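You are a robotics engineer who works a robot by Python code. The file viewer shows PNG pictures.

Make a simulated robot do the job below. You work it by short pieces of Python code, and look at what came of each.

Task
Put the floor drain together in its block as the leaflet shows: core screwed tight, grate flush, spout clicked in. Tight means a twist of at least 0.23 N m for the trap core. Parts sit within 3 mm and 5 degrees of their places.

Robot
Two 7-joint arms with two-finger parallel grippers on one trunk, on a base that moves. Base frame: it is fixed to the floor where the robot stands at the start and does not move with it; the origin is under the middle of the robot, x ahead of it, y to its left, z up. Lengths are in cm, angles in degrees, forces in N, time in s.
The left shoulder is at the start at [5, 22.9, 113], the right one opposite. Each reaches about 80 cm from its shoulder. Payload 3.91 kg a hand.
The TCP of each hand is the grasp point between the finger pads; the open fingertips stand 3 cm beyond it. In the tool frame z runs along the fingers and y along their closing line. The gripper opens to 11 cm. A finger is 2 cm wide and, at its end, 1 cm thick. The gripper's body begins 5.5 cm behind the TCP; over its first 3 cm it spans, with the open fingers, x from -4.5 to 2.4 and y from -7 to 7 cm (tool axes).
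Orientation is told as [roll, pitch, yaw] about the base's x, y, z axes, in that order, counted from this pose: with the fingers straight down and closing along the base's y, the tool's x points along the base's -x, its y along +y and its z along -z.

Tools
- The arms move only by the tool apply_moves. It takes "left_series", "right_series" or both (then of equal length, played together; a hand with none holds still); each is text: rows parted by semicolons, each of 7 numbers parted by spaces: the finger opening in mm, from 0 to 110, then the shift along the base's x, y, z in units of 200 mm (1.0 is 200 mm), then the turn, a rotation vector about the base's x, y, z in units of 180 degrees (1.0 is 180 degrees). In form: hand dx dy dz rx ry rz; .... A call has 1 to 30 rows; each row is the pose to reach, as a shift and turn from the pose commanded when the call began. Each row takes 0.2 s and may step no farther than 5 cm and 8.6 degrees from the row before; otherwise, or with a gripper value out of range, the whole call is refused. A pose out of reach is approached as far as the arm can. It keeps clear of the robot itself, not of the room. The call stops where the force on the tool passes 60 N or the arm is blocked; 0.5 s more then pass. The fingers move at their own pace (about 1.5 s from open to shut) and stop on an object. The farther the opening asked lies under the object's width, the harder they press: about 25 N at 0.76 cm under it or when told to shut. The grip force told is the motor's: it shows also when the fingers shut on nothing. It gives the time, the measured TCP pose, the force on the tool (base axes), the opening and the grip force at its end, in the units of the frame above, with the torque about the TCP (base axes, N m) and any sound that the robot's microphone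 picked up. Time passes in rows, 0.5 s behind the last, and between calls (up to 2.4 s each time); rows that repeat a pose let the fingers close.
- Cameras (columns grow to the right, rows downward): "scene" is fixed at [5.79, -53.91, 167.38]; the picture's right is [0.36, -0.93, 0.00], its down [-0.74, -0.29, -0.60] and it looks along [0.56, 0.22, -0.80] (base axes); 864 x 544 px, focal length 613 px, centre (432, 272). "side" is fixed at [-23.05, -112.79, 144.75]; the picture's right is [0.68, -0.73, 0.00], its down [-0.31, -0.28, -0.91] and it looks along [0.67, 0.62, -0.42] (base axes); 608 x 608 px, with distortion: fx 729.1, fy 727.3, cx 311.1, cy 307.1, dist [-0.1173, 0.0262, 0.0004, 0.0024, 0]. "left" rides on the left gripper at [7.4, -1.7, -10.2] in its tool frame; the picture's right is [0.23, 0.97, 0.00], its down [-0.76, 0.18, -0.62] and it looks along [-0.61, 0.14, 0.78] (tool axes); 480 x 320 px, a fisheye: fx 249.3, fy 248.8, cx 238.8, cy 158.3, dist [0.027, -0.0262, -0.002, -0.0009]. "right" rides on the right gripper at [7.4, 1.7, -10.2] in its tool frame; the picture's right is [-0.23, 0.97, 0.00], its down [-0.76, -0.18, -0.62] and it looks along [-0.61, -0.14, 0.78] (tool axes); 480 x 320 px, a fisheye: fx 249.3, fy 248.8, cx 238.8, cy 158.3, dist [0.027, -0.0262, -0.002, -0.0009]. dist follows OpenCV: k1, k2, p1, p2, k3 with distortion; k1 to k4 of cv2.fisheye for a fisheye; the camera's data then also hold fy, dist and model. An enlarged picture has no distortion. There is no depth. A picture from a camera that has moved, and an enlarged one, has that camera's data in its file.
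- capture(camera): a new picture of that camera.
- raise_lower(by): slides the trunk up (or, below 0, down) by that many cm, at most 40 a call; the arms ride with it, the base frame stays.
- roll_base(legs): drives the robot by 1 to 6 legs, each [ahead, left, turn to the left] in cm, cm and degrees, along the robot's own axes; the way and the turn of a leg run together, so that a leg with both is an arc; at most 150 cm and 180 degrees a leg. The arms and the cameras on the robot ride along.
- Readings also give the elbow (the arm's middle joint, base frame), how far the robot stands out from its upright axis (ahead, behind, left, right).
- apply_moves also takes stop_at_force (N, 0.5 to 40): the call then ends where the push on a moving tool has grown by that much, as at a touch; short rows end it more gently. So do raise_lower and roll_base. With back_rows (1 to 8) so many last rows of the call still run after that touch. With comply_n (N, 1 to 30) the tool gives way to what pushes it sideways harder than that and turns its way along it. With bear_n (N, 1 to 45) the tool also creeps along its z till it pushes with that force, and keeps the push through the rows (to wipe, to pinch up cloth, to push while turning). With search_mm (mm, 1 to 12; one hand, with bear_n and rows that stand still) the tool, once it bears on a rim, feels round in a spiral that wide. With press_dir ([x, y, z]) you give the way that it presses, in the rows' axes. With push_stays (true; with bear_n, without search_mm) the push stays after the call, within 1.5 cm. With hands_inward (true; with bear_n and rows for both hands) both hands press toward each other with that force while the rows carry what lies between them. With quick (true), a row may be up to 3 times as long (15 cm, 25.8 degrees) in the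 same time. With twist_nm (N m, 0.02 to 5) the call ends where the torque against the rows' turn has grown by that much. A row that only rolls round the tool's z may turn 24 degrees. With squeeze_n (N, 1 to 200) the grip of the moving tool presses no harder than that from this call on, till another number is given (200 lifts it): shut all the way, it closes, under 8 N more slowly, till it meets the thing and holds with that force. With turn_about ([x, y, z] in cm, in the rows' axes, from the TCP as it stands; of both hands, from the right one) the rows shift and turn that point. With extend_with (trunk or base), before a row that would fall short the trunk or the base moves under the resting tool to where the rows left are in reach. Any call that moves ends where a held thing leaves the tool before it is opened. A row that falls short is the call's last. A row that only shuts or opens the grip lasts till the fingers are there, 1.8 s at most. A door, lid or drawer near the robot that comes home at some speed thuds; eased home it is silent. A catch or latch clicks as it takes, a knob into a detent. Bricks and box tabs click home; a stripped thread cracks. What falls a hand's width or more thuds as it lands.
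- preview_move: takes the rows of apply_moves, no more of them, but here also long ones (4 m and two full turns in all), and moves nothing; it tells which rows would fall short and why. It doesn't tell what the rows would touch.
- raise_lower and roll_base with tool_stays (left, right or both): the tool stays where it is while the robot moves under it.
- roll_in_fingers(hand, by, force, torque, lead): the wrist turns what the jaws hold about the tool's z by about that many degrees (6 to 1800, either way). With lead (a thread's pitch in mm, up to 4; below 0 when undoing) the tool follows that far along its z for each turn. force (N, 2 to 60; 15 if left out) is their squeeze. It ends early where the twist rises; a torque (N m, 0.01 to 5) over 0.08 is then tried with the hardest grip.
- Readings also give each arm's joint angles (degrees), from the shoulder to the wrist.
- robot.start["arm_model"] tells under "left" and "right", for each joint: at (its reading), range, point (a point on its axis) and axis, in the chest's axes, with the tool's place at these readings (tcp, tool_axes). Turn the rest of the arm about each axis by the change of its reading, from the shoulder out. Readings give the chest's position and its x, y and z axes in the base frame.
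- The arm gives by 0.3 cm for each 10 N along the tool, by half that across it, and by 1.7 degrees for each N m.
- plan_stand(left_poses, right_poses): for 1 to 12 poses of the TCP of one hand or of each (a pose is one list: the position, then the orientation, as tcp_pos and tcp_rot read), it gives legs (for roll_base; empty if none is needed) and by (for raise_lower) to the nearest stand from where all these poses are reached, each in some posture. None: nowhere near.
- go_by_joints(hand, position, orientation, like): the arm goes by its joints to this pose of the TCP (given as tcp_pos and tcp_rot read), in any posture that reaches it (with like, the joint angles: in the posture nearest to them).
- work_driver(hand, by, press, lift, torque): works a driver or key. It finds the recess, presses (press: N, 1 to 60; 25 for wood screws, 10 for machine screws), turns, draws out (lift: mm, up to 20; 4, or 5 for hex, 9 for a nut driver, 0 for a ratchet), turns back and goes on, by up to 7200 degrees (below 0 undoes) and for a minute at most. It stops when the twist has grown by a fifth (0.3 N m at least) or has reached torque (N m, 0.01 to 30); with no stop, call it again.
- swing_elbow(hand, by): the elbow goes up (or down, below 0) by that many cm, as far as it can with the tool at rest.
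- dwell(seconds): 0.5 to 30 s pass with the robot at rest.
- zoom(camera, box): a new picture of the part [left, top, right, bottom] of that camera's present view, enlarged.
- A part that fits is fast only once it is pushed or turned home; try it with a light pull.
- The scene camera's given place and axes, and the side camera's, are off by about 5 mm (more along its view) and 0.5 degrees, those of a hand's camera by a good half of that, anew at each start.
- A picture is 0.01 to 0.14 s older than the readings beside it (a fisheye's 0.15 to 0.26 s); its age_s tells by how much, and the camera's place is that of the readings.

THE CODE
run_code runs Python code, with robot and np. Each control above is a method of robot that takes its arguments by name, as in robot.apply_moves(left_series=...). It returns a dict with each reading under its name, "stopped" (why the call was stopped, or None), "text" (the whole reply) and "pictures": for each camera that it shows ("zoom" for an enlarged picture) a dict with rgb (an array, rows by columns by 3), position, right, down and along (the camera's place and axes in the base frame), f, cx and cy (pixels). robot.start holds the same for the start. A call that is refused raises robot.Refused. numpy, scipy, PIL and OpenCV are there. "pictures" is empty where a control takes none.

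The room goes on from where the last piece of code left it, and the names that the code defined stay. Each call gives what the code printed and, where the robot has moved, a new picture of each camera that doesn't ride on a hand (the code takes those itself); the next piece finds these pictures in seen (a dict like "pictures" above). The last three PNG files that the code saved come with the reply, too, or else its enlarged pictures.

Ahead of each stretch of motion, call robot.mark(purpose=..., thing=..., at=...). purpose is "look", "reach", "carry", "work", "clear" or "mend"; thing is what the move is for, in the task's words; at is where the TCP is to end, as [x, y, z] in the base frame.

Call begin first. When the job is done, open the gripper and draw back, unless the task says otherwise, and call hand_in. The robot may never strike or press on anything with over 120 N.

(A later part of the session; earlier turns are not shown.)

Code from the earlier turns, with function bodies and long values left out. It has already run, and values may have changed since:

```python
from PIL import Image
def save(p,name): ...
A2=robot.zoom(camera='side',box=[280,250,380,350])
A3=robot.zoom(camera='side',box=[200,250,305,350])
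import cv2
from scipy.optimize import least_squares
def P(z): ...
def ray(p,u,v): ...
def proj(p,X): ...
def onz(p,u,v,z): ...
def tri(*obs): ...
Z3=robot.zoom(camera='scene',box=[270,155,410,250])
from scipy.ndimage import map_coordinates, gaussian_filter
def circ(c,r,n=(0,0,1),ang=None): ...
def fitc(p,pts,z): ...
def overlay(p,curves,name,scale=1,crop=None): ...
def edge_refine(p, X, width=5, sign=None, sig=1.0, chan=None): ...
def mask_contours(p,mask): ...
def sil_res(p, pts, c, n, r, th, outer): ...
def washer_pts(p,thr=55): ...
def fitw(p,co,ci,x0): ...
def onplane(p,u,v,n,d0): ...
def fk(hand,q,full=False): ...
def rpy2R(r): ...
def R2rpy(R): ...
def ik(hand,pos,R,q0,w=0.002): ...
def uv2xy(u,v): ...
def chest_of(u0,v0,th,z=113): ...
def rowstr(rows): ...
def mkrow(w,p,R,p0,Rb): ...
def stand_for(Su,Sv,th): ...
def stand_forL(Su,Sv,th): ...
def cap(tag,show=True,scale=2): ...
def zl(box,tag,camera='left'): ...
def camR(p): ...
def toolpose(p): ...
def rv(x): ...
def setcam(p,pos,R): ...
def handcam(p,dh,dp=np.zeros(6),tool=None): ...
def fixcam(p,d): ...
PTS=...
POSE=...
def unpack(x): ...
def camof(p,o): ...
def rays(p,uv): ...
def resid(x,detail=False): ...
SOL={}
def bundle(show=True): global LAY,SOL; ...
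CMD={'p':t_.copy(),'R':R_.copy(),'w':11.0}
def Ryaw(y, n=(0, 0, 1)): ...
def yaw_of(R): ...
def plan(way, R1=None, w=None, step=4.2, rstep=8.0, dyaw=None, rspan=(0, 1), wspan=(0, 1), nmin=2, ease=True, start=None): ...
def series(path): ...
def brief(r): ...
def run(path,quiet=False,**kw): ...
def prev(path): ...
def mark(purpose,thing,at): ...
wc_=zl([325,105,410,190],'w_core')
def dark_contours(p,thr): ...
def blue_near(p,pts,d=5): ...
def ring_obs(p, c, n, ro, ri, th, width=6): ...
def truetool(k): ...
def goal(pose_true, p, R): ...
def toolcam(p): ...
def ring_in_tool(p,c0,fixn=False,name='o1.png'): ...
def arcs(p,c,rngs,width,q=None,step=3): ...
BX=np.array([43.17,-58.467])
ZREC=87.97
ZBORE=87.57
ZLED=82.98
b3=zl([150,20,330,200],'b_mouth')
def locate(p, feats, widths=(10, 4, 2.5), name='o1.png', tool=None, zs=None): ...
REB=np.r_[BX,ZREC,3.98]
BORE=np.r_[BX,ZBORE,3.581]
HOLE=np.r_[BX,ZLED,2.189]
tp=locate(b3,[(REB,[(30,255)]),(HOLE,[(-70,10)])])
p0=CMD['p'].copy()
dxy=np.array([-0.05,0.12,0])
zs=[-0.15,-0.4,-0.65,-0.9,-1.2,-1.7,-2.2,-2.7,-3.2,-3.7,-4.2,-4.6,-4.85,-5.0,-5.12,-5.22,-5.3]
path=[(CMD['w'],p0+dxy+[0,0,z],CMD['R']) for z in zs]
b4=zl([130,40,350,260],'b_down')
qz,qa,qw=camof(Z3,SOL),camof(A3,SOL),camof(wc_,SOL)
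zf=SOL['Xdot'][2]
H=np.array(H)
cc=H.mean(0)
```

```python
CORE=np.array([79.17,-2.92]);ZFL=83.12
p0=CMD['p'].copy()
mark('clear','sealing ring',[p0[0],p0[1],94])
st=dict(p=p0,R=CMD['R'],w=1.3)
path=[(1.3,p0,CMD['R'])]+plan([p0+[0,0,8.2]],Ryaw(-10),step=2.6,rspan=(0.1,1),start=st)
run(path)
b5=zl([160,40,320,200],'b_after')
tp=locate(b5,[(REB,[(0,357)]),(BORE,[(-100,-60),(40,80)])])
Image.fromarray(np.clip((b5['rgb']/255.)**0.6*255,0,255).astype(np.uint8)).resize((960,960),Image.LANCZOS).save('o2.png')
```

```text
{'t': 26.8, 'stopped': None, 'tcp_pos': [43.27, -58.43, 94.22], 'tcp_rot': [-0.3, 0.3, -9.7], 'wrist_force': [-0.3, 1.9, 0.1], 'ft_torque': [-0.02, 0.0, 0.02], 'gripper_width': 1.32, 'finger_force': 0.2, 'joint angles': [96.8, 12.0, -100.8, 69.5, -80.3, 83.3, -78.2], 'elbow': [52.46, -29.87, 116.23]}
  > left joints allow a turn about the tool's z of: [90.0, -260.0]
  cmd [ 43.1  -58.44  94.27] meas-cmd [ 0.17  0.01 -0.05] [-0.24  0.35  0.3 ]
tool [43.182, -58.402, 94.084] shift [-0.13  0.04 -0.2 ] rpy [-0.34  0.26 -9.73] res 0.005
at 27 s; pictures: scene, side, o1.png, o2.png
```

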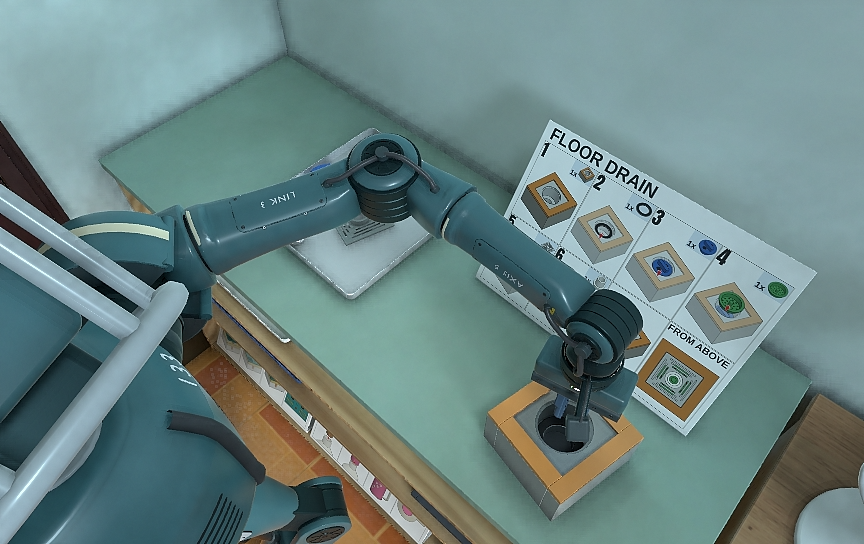

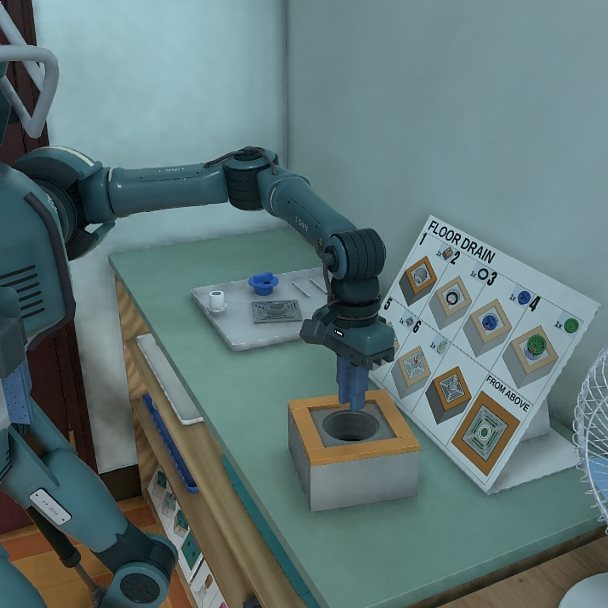

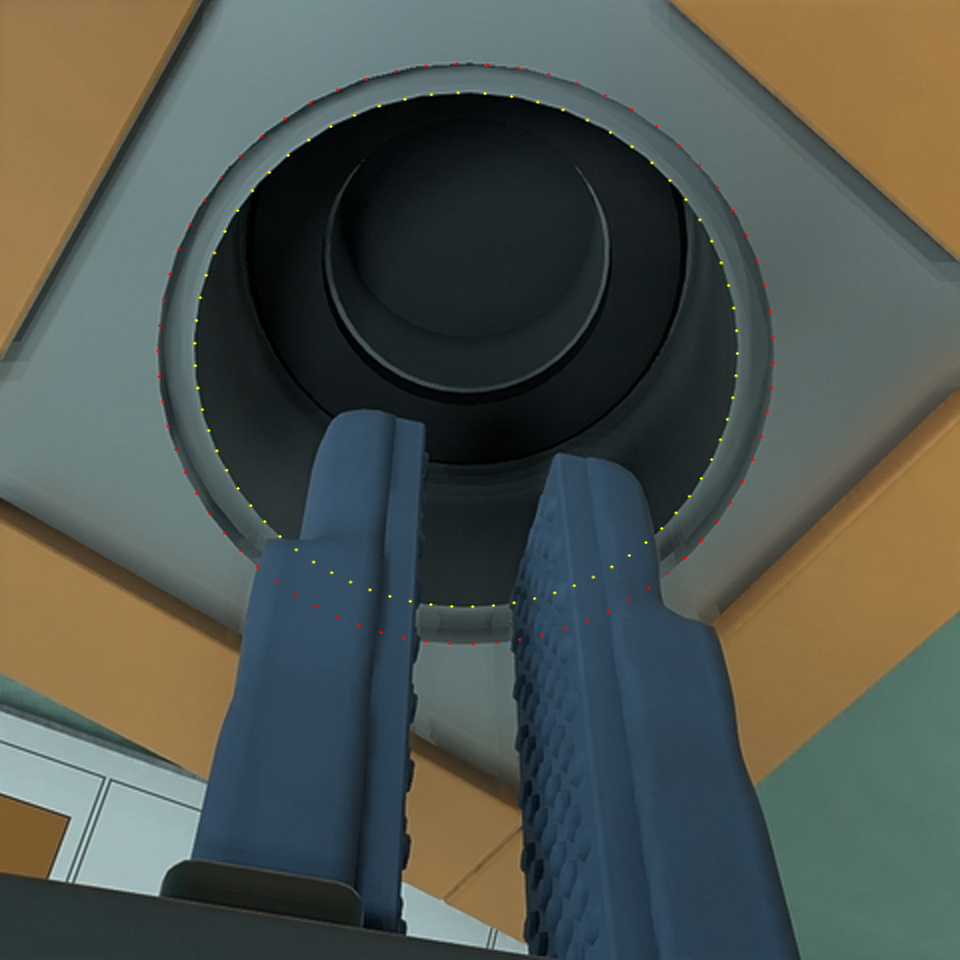

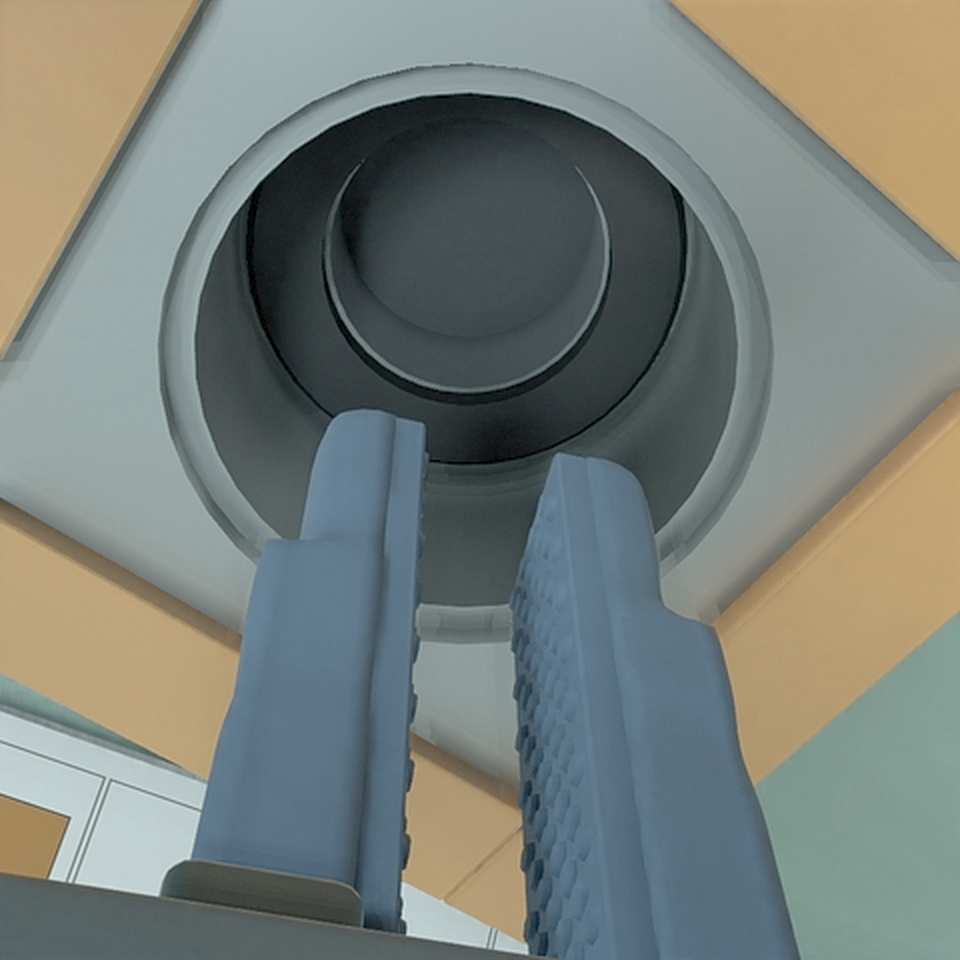

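```python
tgt=np.r_[CORE,89.8]
path=plan([(49,-49,96),(73,-12.5,94.5),tgt],Ryaw(166),w=3.2,dyaw=176,rstep=8.3,wspan=(0.3,0.8))
if prev(path):
    mark('reach','trap core',np.r_[CORE,86.3])
    run(path)
    ch=zl([160,40,320,200],'c_hov');ch['pose']='chov'
    q=handcam(ch,SOL['hand'])
    overlay(q,[circ([*CORE,ZFL],3.4,ang=np.arange(0,360,5)),circ([*CORE,ZFL-.4],3.4,ang=np.arange(0,360,5)),H],'o1.png',scale=2)
    k=cap('c_hov')
```

```text
24 rows: every row is in reach
{'t': 32.1, 'stopped': None, 'tcp_pos': [79.08, -2.77, 89.72], 'tcp_rot': [-0.3, 0.5, 166.1], 'wrist_force': [0.1, 0.3, 0.0], 'ft_torque': [0.0, -0.03, 0.02], 'gripper_width': 3.15, 'finger_force': 0.1, 'joint angles': [108.5, 102.6, -111.0, 84.2, -94.1, 86.4, 23.7], 'elbow': [53.94, 13.6, 110.35]}
  > left joints allow a turn about the tool's z of: [190.0, -140.0]
  cmd [79.17 -2.92 89.8 ] meas-cmd [-0.09  0.15 -0.08] [ 0.17 -0.56  0.1 ]
at 32 s; pictures: scene, side, o1.png, h_c_hov.png
```

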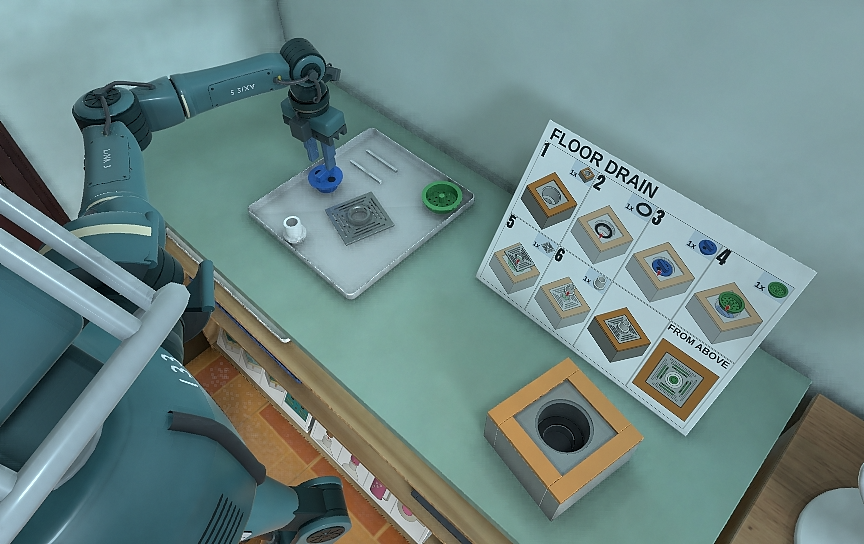

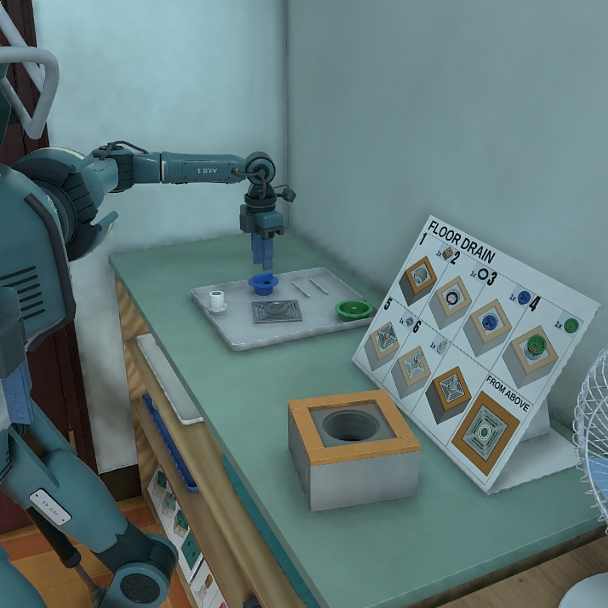

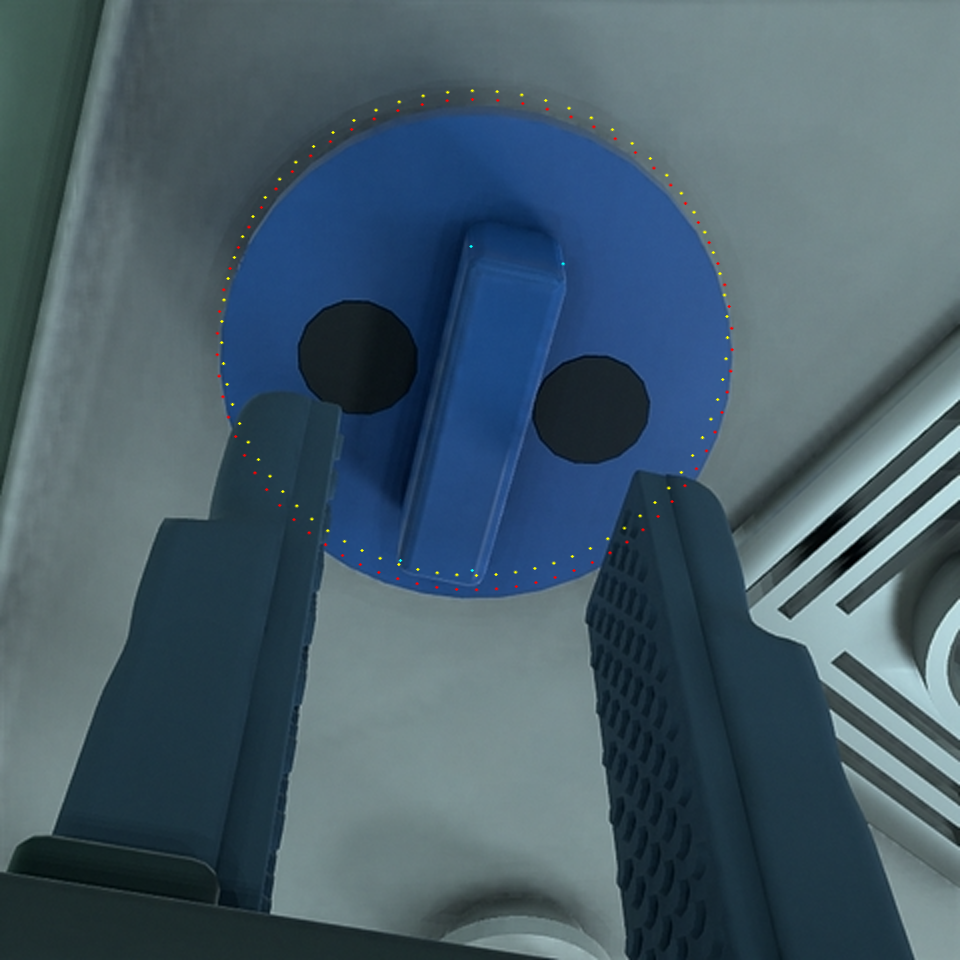

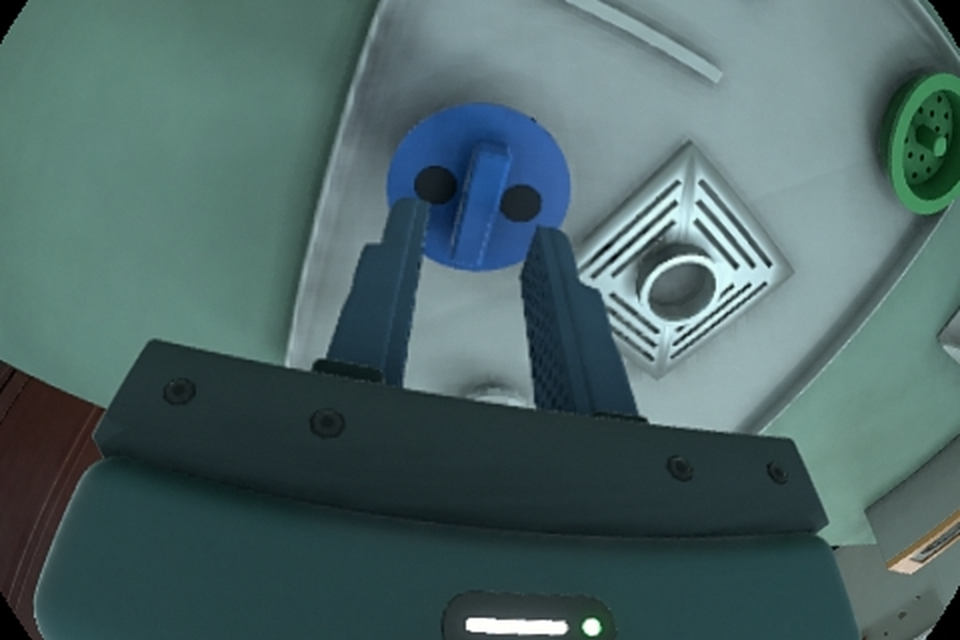

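```python
cg=zl([280,60,410,195],'c_grate');cg['pose']='chov';cb=zl([420,25,480,115],'c_bask');cb['pose']='chov'
POSE['chov']=toolpose(ch)
def blob_centre(p,seed,thr=60):
    im=gaussian_filter(P(p)['rgb'].astype(float),(.7,.7,0));m=(im.max(2)<thr).astype(np.uint8)
    n,lab=cv2.connectedComponents(m);l=lab[int(seed[1]),int(seed[0])];ys,xs=np.nonzero(lab==l);return xs.mean(),ys.mean(),len(xs)
print(blob_centre(ch,(295,205)),blob_centre(ch,(178,178)),blob_centre(wc_,(205,221)),blob_centre(Z3,(383,140),75),blob_centre(A3,(388,205),75))
Image.fromarray(cg['rgb']).resize((960,960),Image.LANCZOS).save('o1.png');Image.fromarray(cb['rgb']).resize((960,960),Image.LANCZOS).save('o2.png')
```

```text
(np.float64(294.7796822742475), np.float64(204.16722408026754), 2392) (np.float64(179.03187546330616), np.float64(178.4362490733877), 2698) (np.float64(204.90738423028785), np.float64(220.15206508135168), 3196) (np.float64(382.83639545056866), np.float64(139.3639545056868), 1143) (np.float64(387.44848484848484), np.float64(204.90707070707072), 495)
at 32 s; pictures: o1.png, o2.png
```

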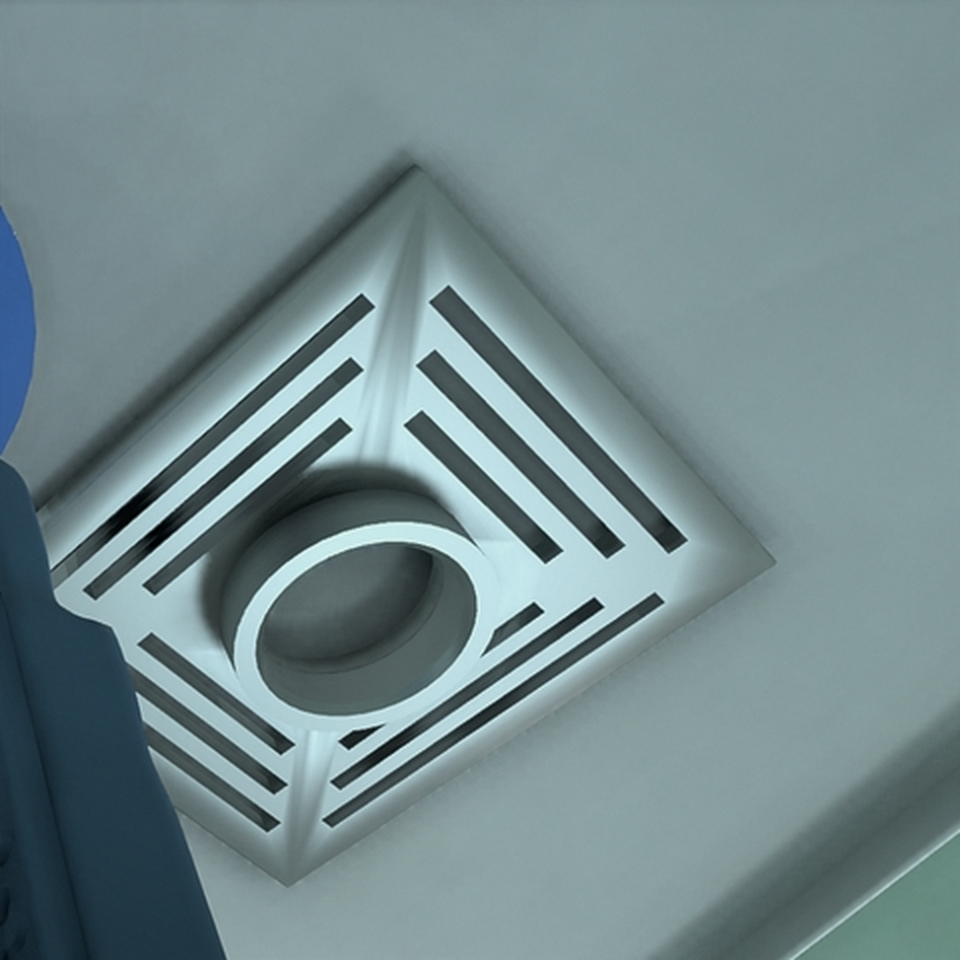

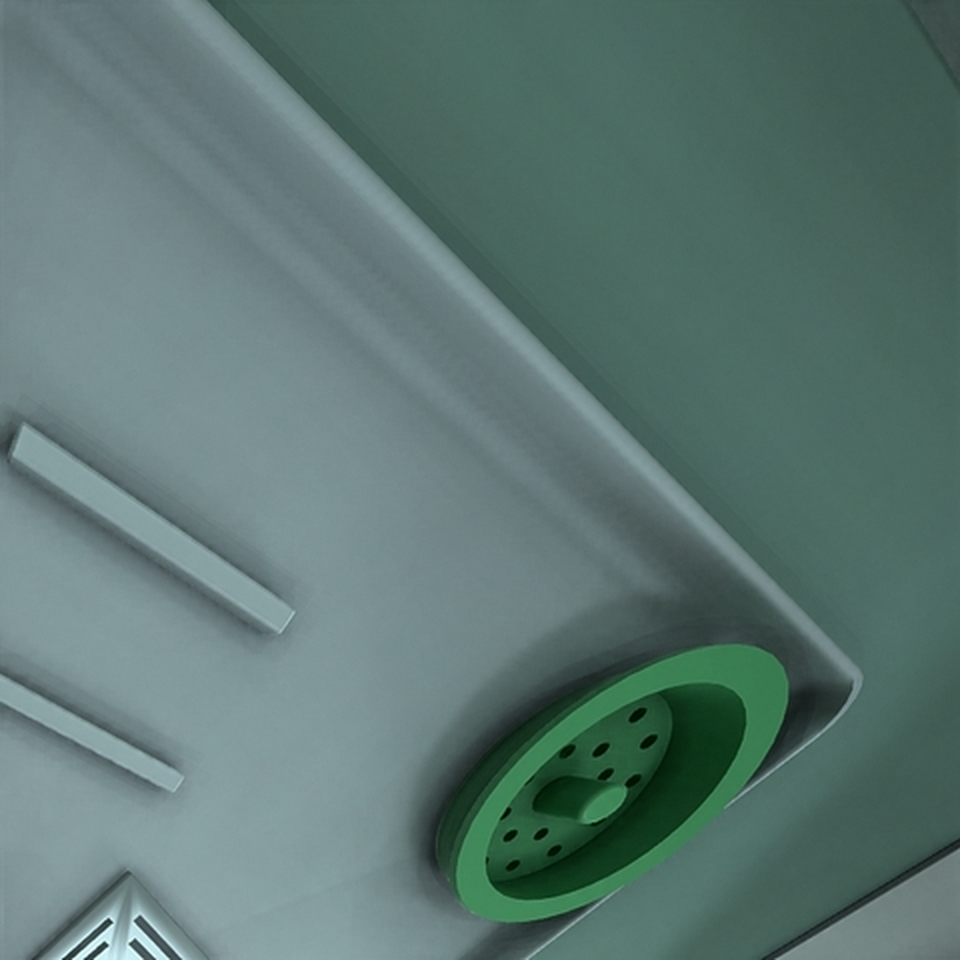

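```python
PTS['g1'].append((cg,208.3,84.5));PTS['g2'].append((cg,387.7,280.7));PTS['g3'].append((cg,143.5,443))
PTS['g2']=[o for o in PTS['g2'] if o[0] is not A2]
PTS['post'].append((cb,301.5,402))
PTS['dot']=[(Z3,382.8,139.4),(A3,387.4,204.9),(wc_,205.3,220.6),(ch,294.8,204.3)]
PTS['dot2']=[(ch,179,178.5),(Z3,312,103)]
del PTS['dot2']
bundle(False)
det=resid(np.concatenate([SOL[k] for k,n in LAY]),True)
for k in ('hand','fing','Pchov','Pbhov','Pwhov','Xdot','Xpost','Xg1','Xg2','Xg3','Xg4','Xsp','Creb','Cbore','Chole'): print(k,np.round(SOL[k],3).tolist())
for k in ('g1','g2','g3','dot','post'): print(k,det[k])
def disc_in_tool(p,c0,r,th,rngs,name='o1.png',fixn=True,chan=(-1,0,1),widths=(12,4),zfix=None):
    q=toolcam(p);x=np.r_[c0,0,0]
    for wd in widths:
        n=np.array([x[3],x[4],-1.]);n/=np.linalg.norm(n);pts=[]
        for a,b in rngs:
            an=np.radians(np.arange(a,b+.1,3));top=x[:3]+r*np.c_[np.cos(an),np.sin(an),x[3]*np.cos(an)+x[4]*np.sin(an)];bot=top-n*th;cu=proj(q,x[:3])[0]
            X=np.where((np.linalg.norm(proj(q,top)-cu,axis=1)>np.linalg.norm(proj(q,bot)-cu,axis=1))[:,None],top,bot)
            pts+=list(edge_refine(q,X,wd,chan=chan)[0])
        pts=np.array(pts)
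        def f(x): return np.r_[sil_res(q,pts,x[:3],np.array([x[3],x[4],-1.]),r,th,True),x[3:]*(100 if fixn else .01),0 if zfix is None else (x[2]-zfix)*10]
        s=least_squares(f,x,loss='cauchy',f_scale=0.015);x=s.x
    n=np.array([x[3],x[4],-1.]);n/=np.linalg.norm(n)
    overlay(q,[circ(x[:3],r,n,ang=np.arange(0,360,5)),circ(x[:3]-n*th,r,n,ang=np.arange(0,360,5))],name,scale=2)
    print('disc in tool',np.round(x,3).tolist(),round(float(np.median(np.abs(s.fun))),3));return x
t,Rt=truetool('chov');print(t,R2rpy(Rt),'flange depth',t[2]-SOL['Xdot'][2])
x=disc_in_tool(ch,[-.1,0,6.6],3.39,.4,[(-85,120),(160,215)])
q=toolcam(ch)
for z in (x[2],t[2]-SOL['Xdot'][2]):
    a,b=onz(q,294.8,204.3,z),onz(q,179,178.5,z);print(z,a,b,(a+b)/2,np.degrees(np.arctan2(*(a-b)[1::-1])))
```

```text
hand [0.022, -0.08, 0.002, -0.324, -0.091, -0.342]
fing [-0.027, 0.001]
Pchov [0.038, -0.006, -0.024, 0.03, -0.021, -0.005]
Pbhov [0.037, 0.24, 0.153, 0.03, 0.017, -0.006]
Pwhov [-0.084, -0.007, 0.001, 0.075, 0.087, -0.023]
Xdot [78.734, -4.458, 83.189]
Xpost [83.157, -25.667, 82.28]
Xg1 [80.673, -11.884, 80.727]
Xg2 [74.276, -19.536, 80.624]
Xg3 [66.665, -13.14, 80.744]
Xg4 [72.94, -5.555, 80.822]
Xsp [65.009, -3.626, 84.75]
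Creb [43.152, -58.455, 88.0, 3.977]
Cbore [43.16, -58.449, 87.594, 3.579]
Chole [43.153, -58.444, 83.013, 2.188]
g1 [[-0.02, -0.05], [-0.0, 0.04], [-0.02, -0.05], [0.01, 0.16], [0.13, 0.02]]
g2 [[0.04, 0.03], [0.05, 0.03], [0.0, -0.06], [-0.06, -0.07]]
g3 [[0.0, 0.01], [0.02, 0.03], [0.0, 0.03]]
dot [[0.04, 0.01], [0.03, 0.03], [0.05, 0.04], [-0.02, -0.01]]
post [[-0.04, -0.03], [-0.03, 0.01], [-0.02, 0.02], [0.0, 0.0]]
[79.07 -2.86 89.67] [ -0.33   0.53 166.1 ] flange depth 6.479039387640199
disc in tool [-0.143, 0.157, 6.663, -0.0, 0.0] 0.016
6.663206550738845 [-0.09  1.73  6.66] [-0.09 -1.48  6.66] [-0.09  0.13  6.66] 90.11127629799972
6.479039387640199 [-0.01  1.69  6.48] [-0.01 -1.48  6.48] [-0.01  0.11  6.48] 90.11127629799972
at 32 s; pictures: o1.png
```

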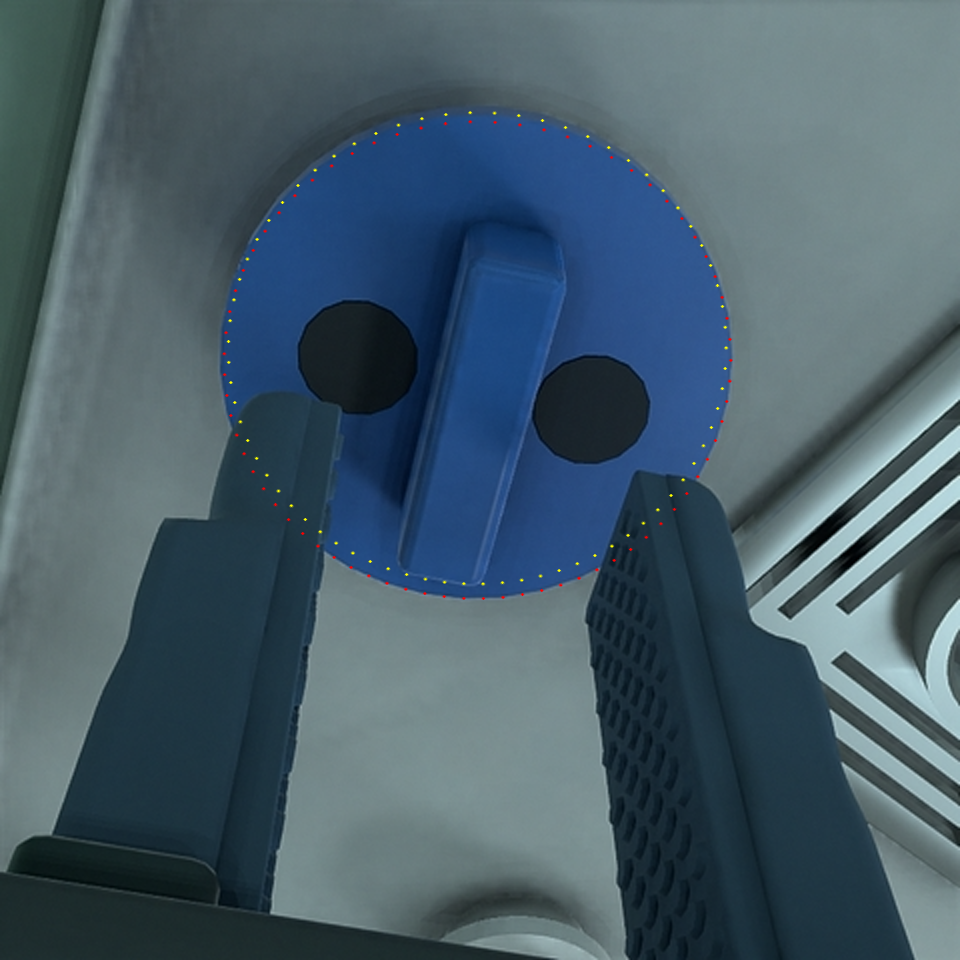

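```python
x=disc_in_tool(ch,[-.05,.12,6.55],3.4,.4,[(-85,120),(160,215)],chan=(.6,.4,0),widths=(6,3))
t,Rt=truetool('chov')
cen=t+Rt@np.array([(x[0]-0.04)/2,0.12,(x[2]+6.5)/2]);print(cen)
gp,gR=goal((t,Rt),cen+[0,0,3.15],Ryaw(166.1))
run(plan([gp],gR,w=2.2,step=1.6,rspan=(0,.6)))
c2=zl([160,70,320,230],'c_in')
q=toolcam(c2);x=disc_in_tool(c2,[0,0,3.15],3.4,.4,[(-70,75),(165,200)],chan=(.6,.4,0),widths=(8,3))
```

```text
disc in tool [-0.152, 0.155, 6.692, -0.0, 0.0] 0.015
[79.02 -2.94 83.07]
{'t': 33.6, 'stopped': None, 'tcp_pos': [79.09, -2.8, 86.27], 'tcp_rot': [0.1, -0.3, 166.0], 'wrist_force': [-0.4, -0.4, 0.0], 'ft_torque': [-0.01, -0.03, 0.01], 'gripper_width': 2.16, 'finger_force': 0.1, 'joint angles': [105.6, 101.0, -115.6, 81.9, -91.3, 79.6, 23.1], 'elbow': [54.51, 13.63, 110.79]}
  > left joints allow a turn about the tool's z of: [190.0, -150.0]
  cmd [79.12 -2.99 86.35] meas-cmd [-0.03  0.19 -0.08] [ 0.17 -0.28  0.01]
disc in tool [-0.12, 0.145, 3.213, 0.0, -0.0] 0.011
at 34 s; pictures: scene, side, o1.png
```

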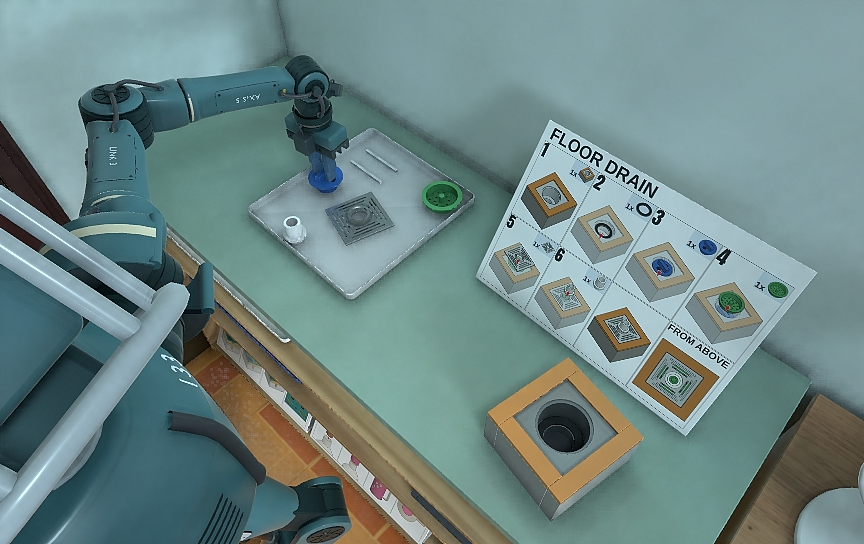

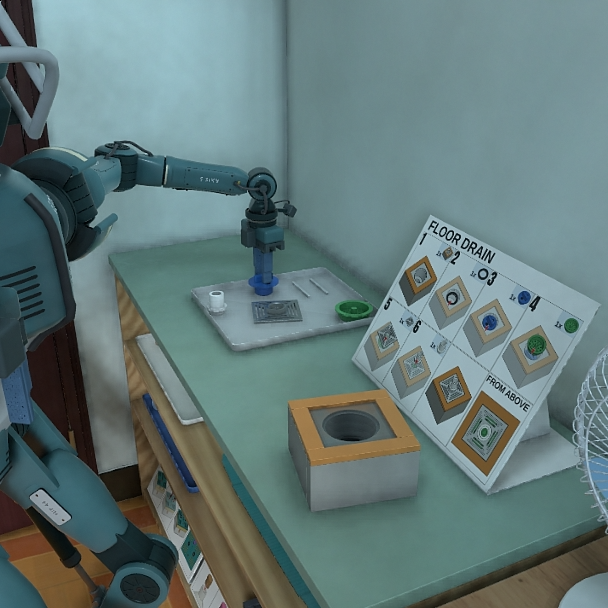

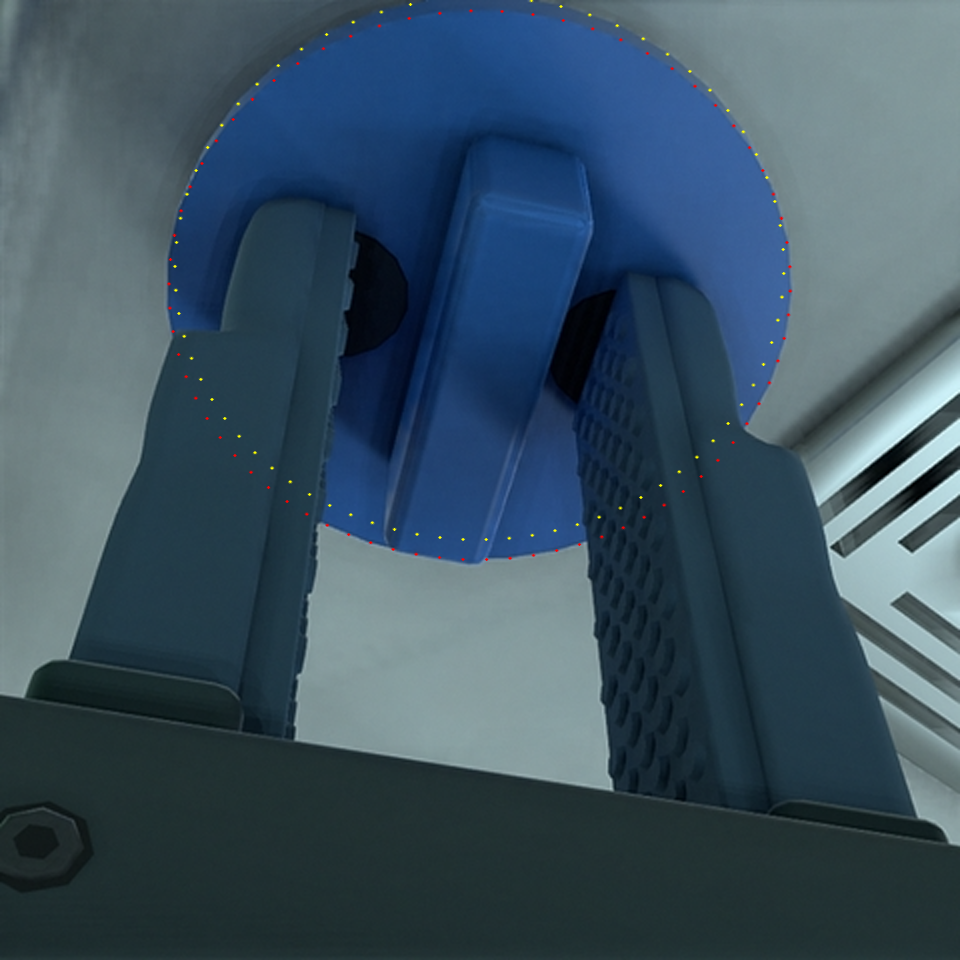

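```python
p1=CMD['p']+CMD['R']@np.array([-0.10,0.13,0.03])
run([(1.8,p1,CMD['R']),(0.0,p1,CMD['R'])])
c3=zl([155,55,325,225],'c_grip')
x=disc_in_tool(c3,[0,0,3.17],3.4,.4,[(-85,95),(195,205)],chan=(.6,.4,0),widths=(8,3))
cs_=zl([215,235,315,335],'c_side','side')
```

```text
{'t': 34.3, 'stopped': None, 'tcp_pos': [78.95, -3.06, 86.35], 'tcp_rot': [0.1, -0.2, 166.0], 'wrist_force': [0.2, 1.1, 2.7], 'ft_torque': [0.01, -0.04, -0.01], 'gripper_width': 1.12, 'finger_force': 25.0, 'joint angles': [105.5, 101.0, -115.5, 82.4, -91.4, 79.6, 23.6], 'elbow': [54.51, 13.63, 110.79]}
  > left joints allow a turn about the tool's z of: [190.0, -140.0]
  cmd [78.99 -3.09 86.32] meas-cmd [-0.04  0.03  0.03] [ 0.14 -0.37  0.01]
disc in tool [-0.091, 0.038, 3.209, 0.0, 0.0] 0.01
at 34 s; pictures: scene, side, o1.png
```

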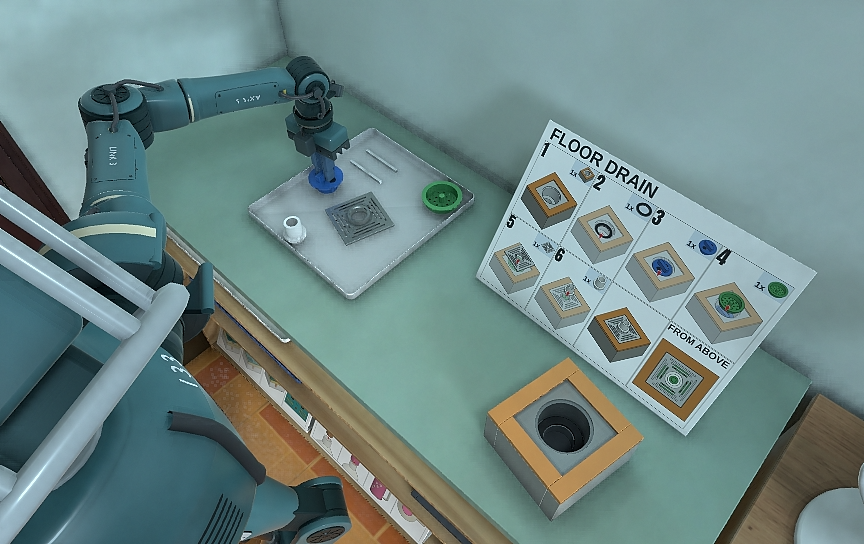

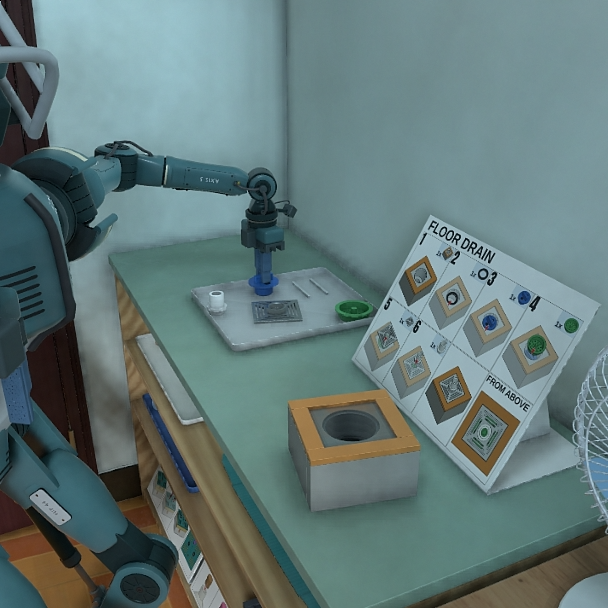

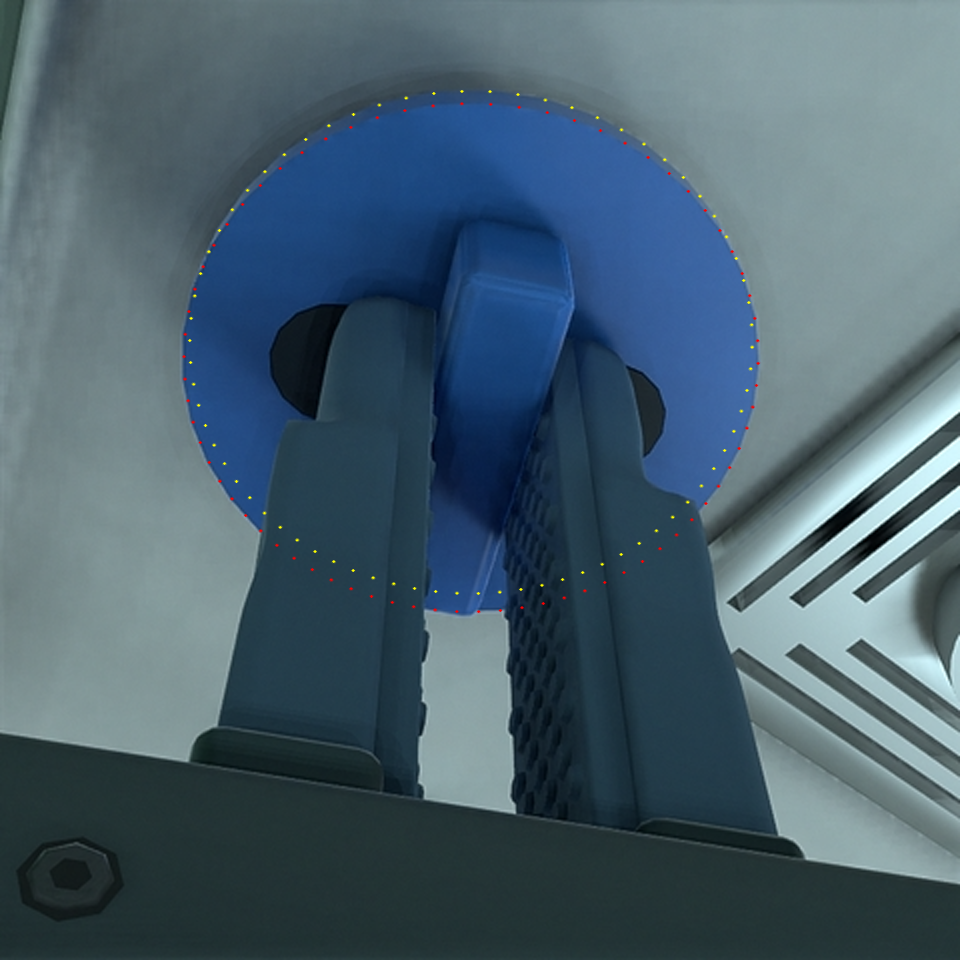

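```python
BX=np.array([43.155,-58.45]);ZREC=88.0;ZBORE=87.59;ZLED=83.01;ZTOP=88.47
REB=np.r_[BX,ZREC,3.977];BORE=np.r_[BX,ZBORE,3.579];HOLE=np.r_[BX,ZLED,2.188]
p0=CMD['p'].copy()
path=plan([p0+[0,0,2.5],p0+[-2.5,-4,8.5],(61,-31,97.5),(46,-54,97.5),np.r_[BX,95.3],np.r_[BX,92.2]],Ryaw(231),dyaw=65,rspan=(0.05,0.92),step=4.0)
for w,p,R in path: print(p,round(yaw_of(R)),end=' | ')
if prev(path):
    mark('carry','trap core',np.r_[BX,88.5])
    run(path)
    c4=zl([140,20,340,220],'c_mouth')
    q=handcam(c4,SOL['hand'])
    overlay(q,[circ(REB[:3],REB[3],ang=np.arange(0,360,5)),circ(BORE[:3],BORE[3],ang=np.arange(0,360,5))],'o1.png',scale=2)
    cs_=zl([300,370,400,470],'c_side','side');save(cs_,'o2.png')
```

```text
[78.99 -3.09 87.73] 166 | [78.82 -3.37 90.31] 166 | [77.64 -5.25 93.44] 170 | [76.22 -7.52 94.96] 173 | [74.74 -9.83 95.56] 176 | [ 73.08 -12.42  96.08] 180 | [ 71.27 -15.22  96.51] -177 | [ 69.36 -18.17  96.86] -174 | [ 67.38 -21.21  97.13] -170 | [ 65.38 -24.27  97.32] -167 | [ 63.4  -27.31  97.45] -163 | [ 61.49 -30.25  97.5 ] -160 | [ 59.64 -33.09  97.5 ] -157 | [ 57.77 -35.95  97.5 ] -153 | [ 55.9  -38.82  97.5 ] -150 | [ 54.02 -41.69  97.5 ] -147 | [ 52.14 -44.55  97.5 ] -143 | [ 50.29 -47.39  97.5 ] -140 | [ 48.47 -50.19  97.5 ] -136 | [ 46.68 -52.94  97.5 ] -133 | [ 44.72 -55.99  97.12] -130 | [ 43.17 -58.43  95.46] -129 | [ 43.16 -58.45  93.53] -129 | [ 43.16 -58.45  92.2 ] -129 | 24 rows: every row is in reach
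{'t': 39.5, 'stopped': None, 'tcp_pos': [43.13, -58.49, 92.26], 'tcp_rot': [-0.2, 0.4, -129.1], 'wrist_force': [0.8, 1.2, -0.9], 'ft_torque': [-0.02, -0.02, -0.03], 'gripper_width': 1.11, 'finger_force': 24.8, 'joint angles': [97.7, 10.4, -106.1, 68.4, -77.3, 79.8, 161.9], 'elbow': [51.65, -30.31, 116.5]}
  > left joints allow a turn about the tool's z of: [330.0, -10.0]
  cmd [ 43.16 -58.45  92.2 ] meas-cmd [-0.02 -0.04  0.06] [ 0.44 -0.1  -0.1 ]
at 40 s; pictures: scene, side, o1.png, o2.png
```

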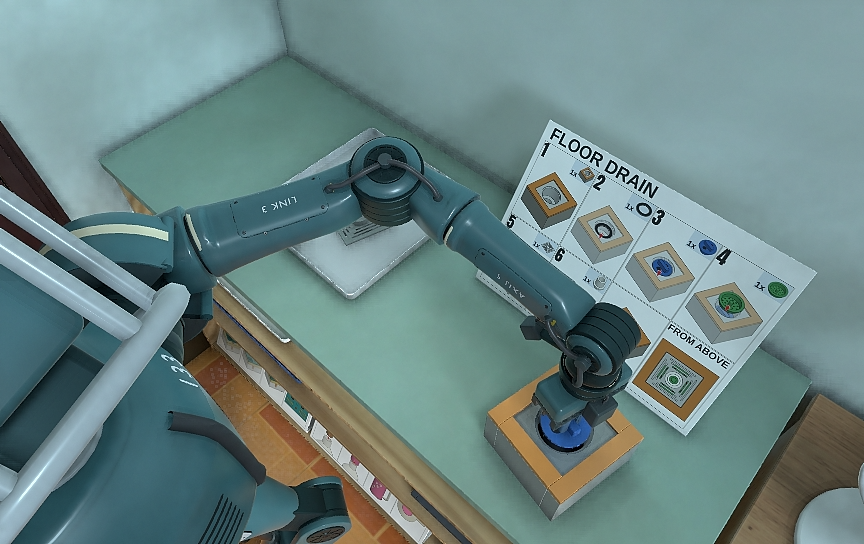

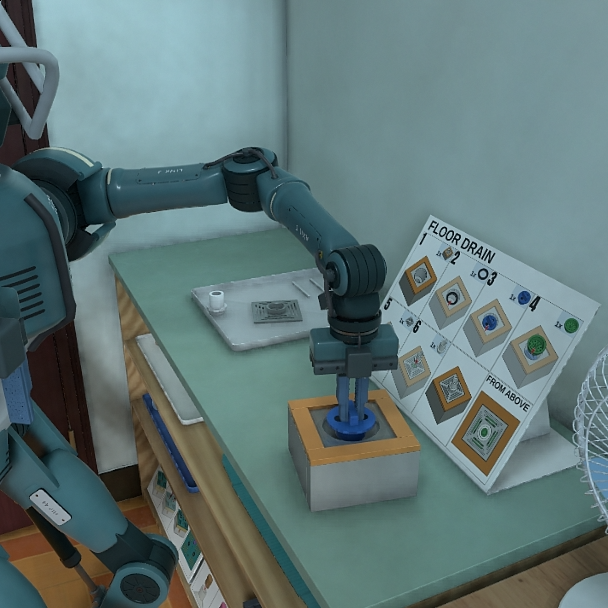

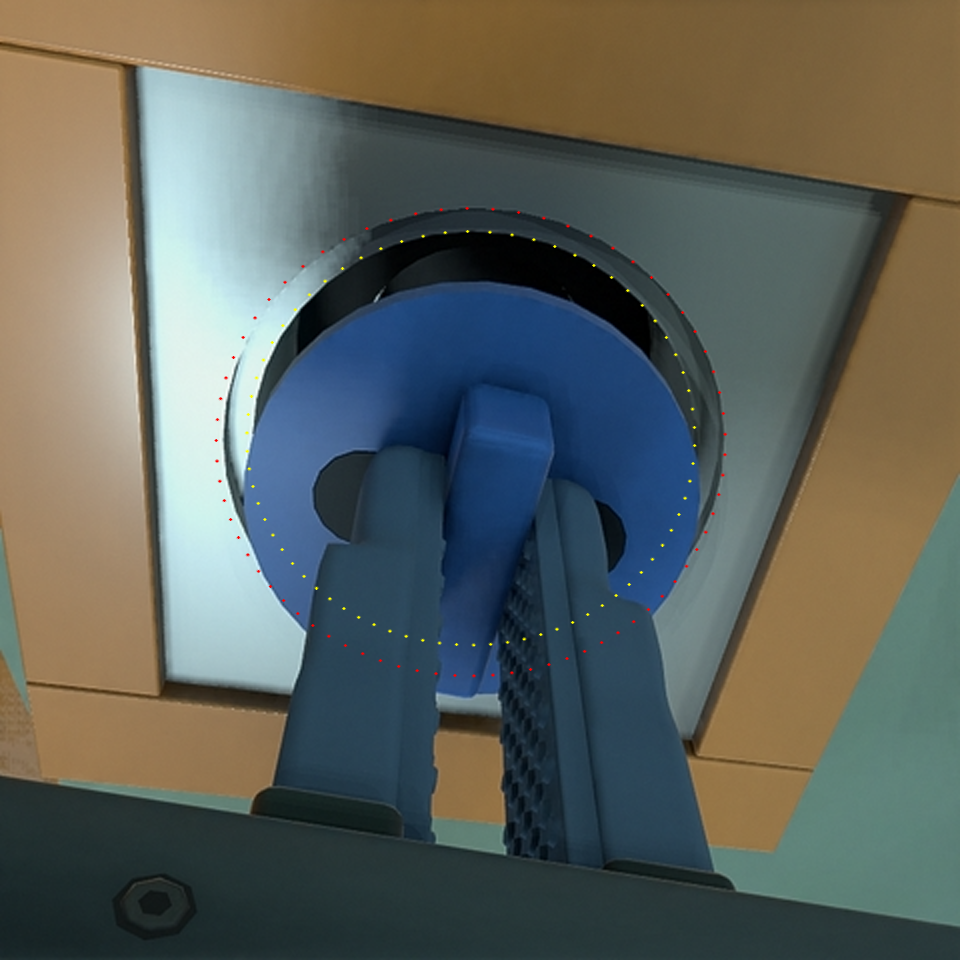

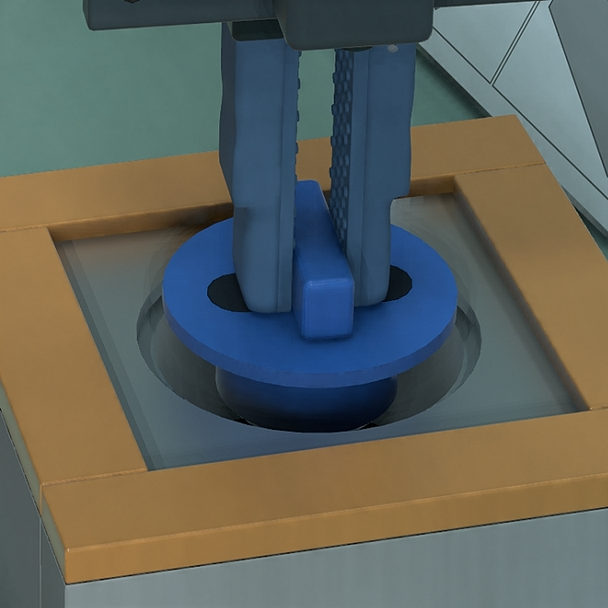

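```python
tp=locate(c4,[(REB,[(-55,-5),(30,150)]),(BORE,[(-25,120)])],widths=(5,3,2))
x=disc_in_tool(c4,[-.09,.04,3.2],3.4,.4,[(-85,95)],chan=(0,0,1),widths=(4,2),name='o2.png')
cw=tp[0]+tp[1]@np.array([-.07,0.01,3.17]);print('flange centre',cw,cw[:2]-BX)
def disc_world(p,c0,r,th,rngs,zfix,chan=(0,0,1),widths=(8,3),name='o3.png',q=None):
    q=camof(p,SOL) if q is None else q;x=np.array(c0,float);n=np.array([0,0,1.])
    for wd in widths:
        pts=[]
        for a,b in rngs:
            an=np.arange(a,b+.1,3);top=circ(x,r,ang=an);bot=top-n*th;cu=proj(q,x)[0]
            X=np.where((np.linalg.norm(proj(q,top)-cu,axis=1)>np.linalg.norm(proj(q,bot)-cu,axis=1))[:,None],top,bot)
            pts+=list(edge_refine(q,X,wd,chan=chan)[0])
        pts=np.array(pts)
        s=least_squares(lambda x:np.r_[sil_res(q,pts,x,n,r,th,True),(x[2]-zfix)*10],x,loss='cauchy',f_scale=.015);x=s.x
    overlay(q,[circ(x,r,ang=np.arange(0,360,5)),circ(x-n*th,r,ang=np.arange(0,360,5)),circ(REB[:3],REB[3],ang=np.arange(0,360,5))],name);print('disc world',x,np.median(np.abs(s.fun)));return x
xs=disc_world(cs_,cw,3.4,.4,[(80,360)],cw[2],chan=(-1,0,1));print(xs[:2]-BX)
```

```text
tool [43.105, -58.477, 92.538] shift [-0.01  0.08  0.26] rpy [  -0.19    0.46 -129.05] res 0.007
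disc in tool [-0.062, 0.028, 3.168, 0.0, -0.0] 0.004
flange centre [ 43.08 -58.51  89.37] [-0.08 -0.06]
disc world [ 42.95 -58.62  89.37] 0.016717280189196604
[-0.2  -0.17]
at 40 s; pictures: o1.png, o2.png, o3.png
```

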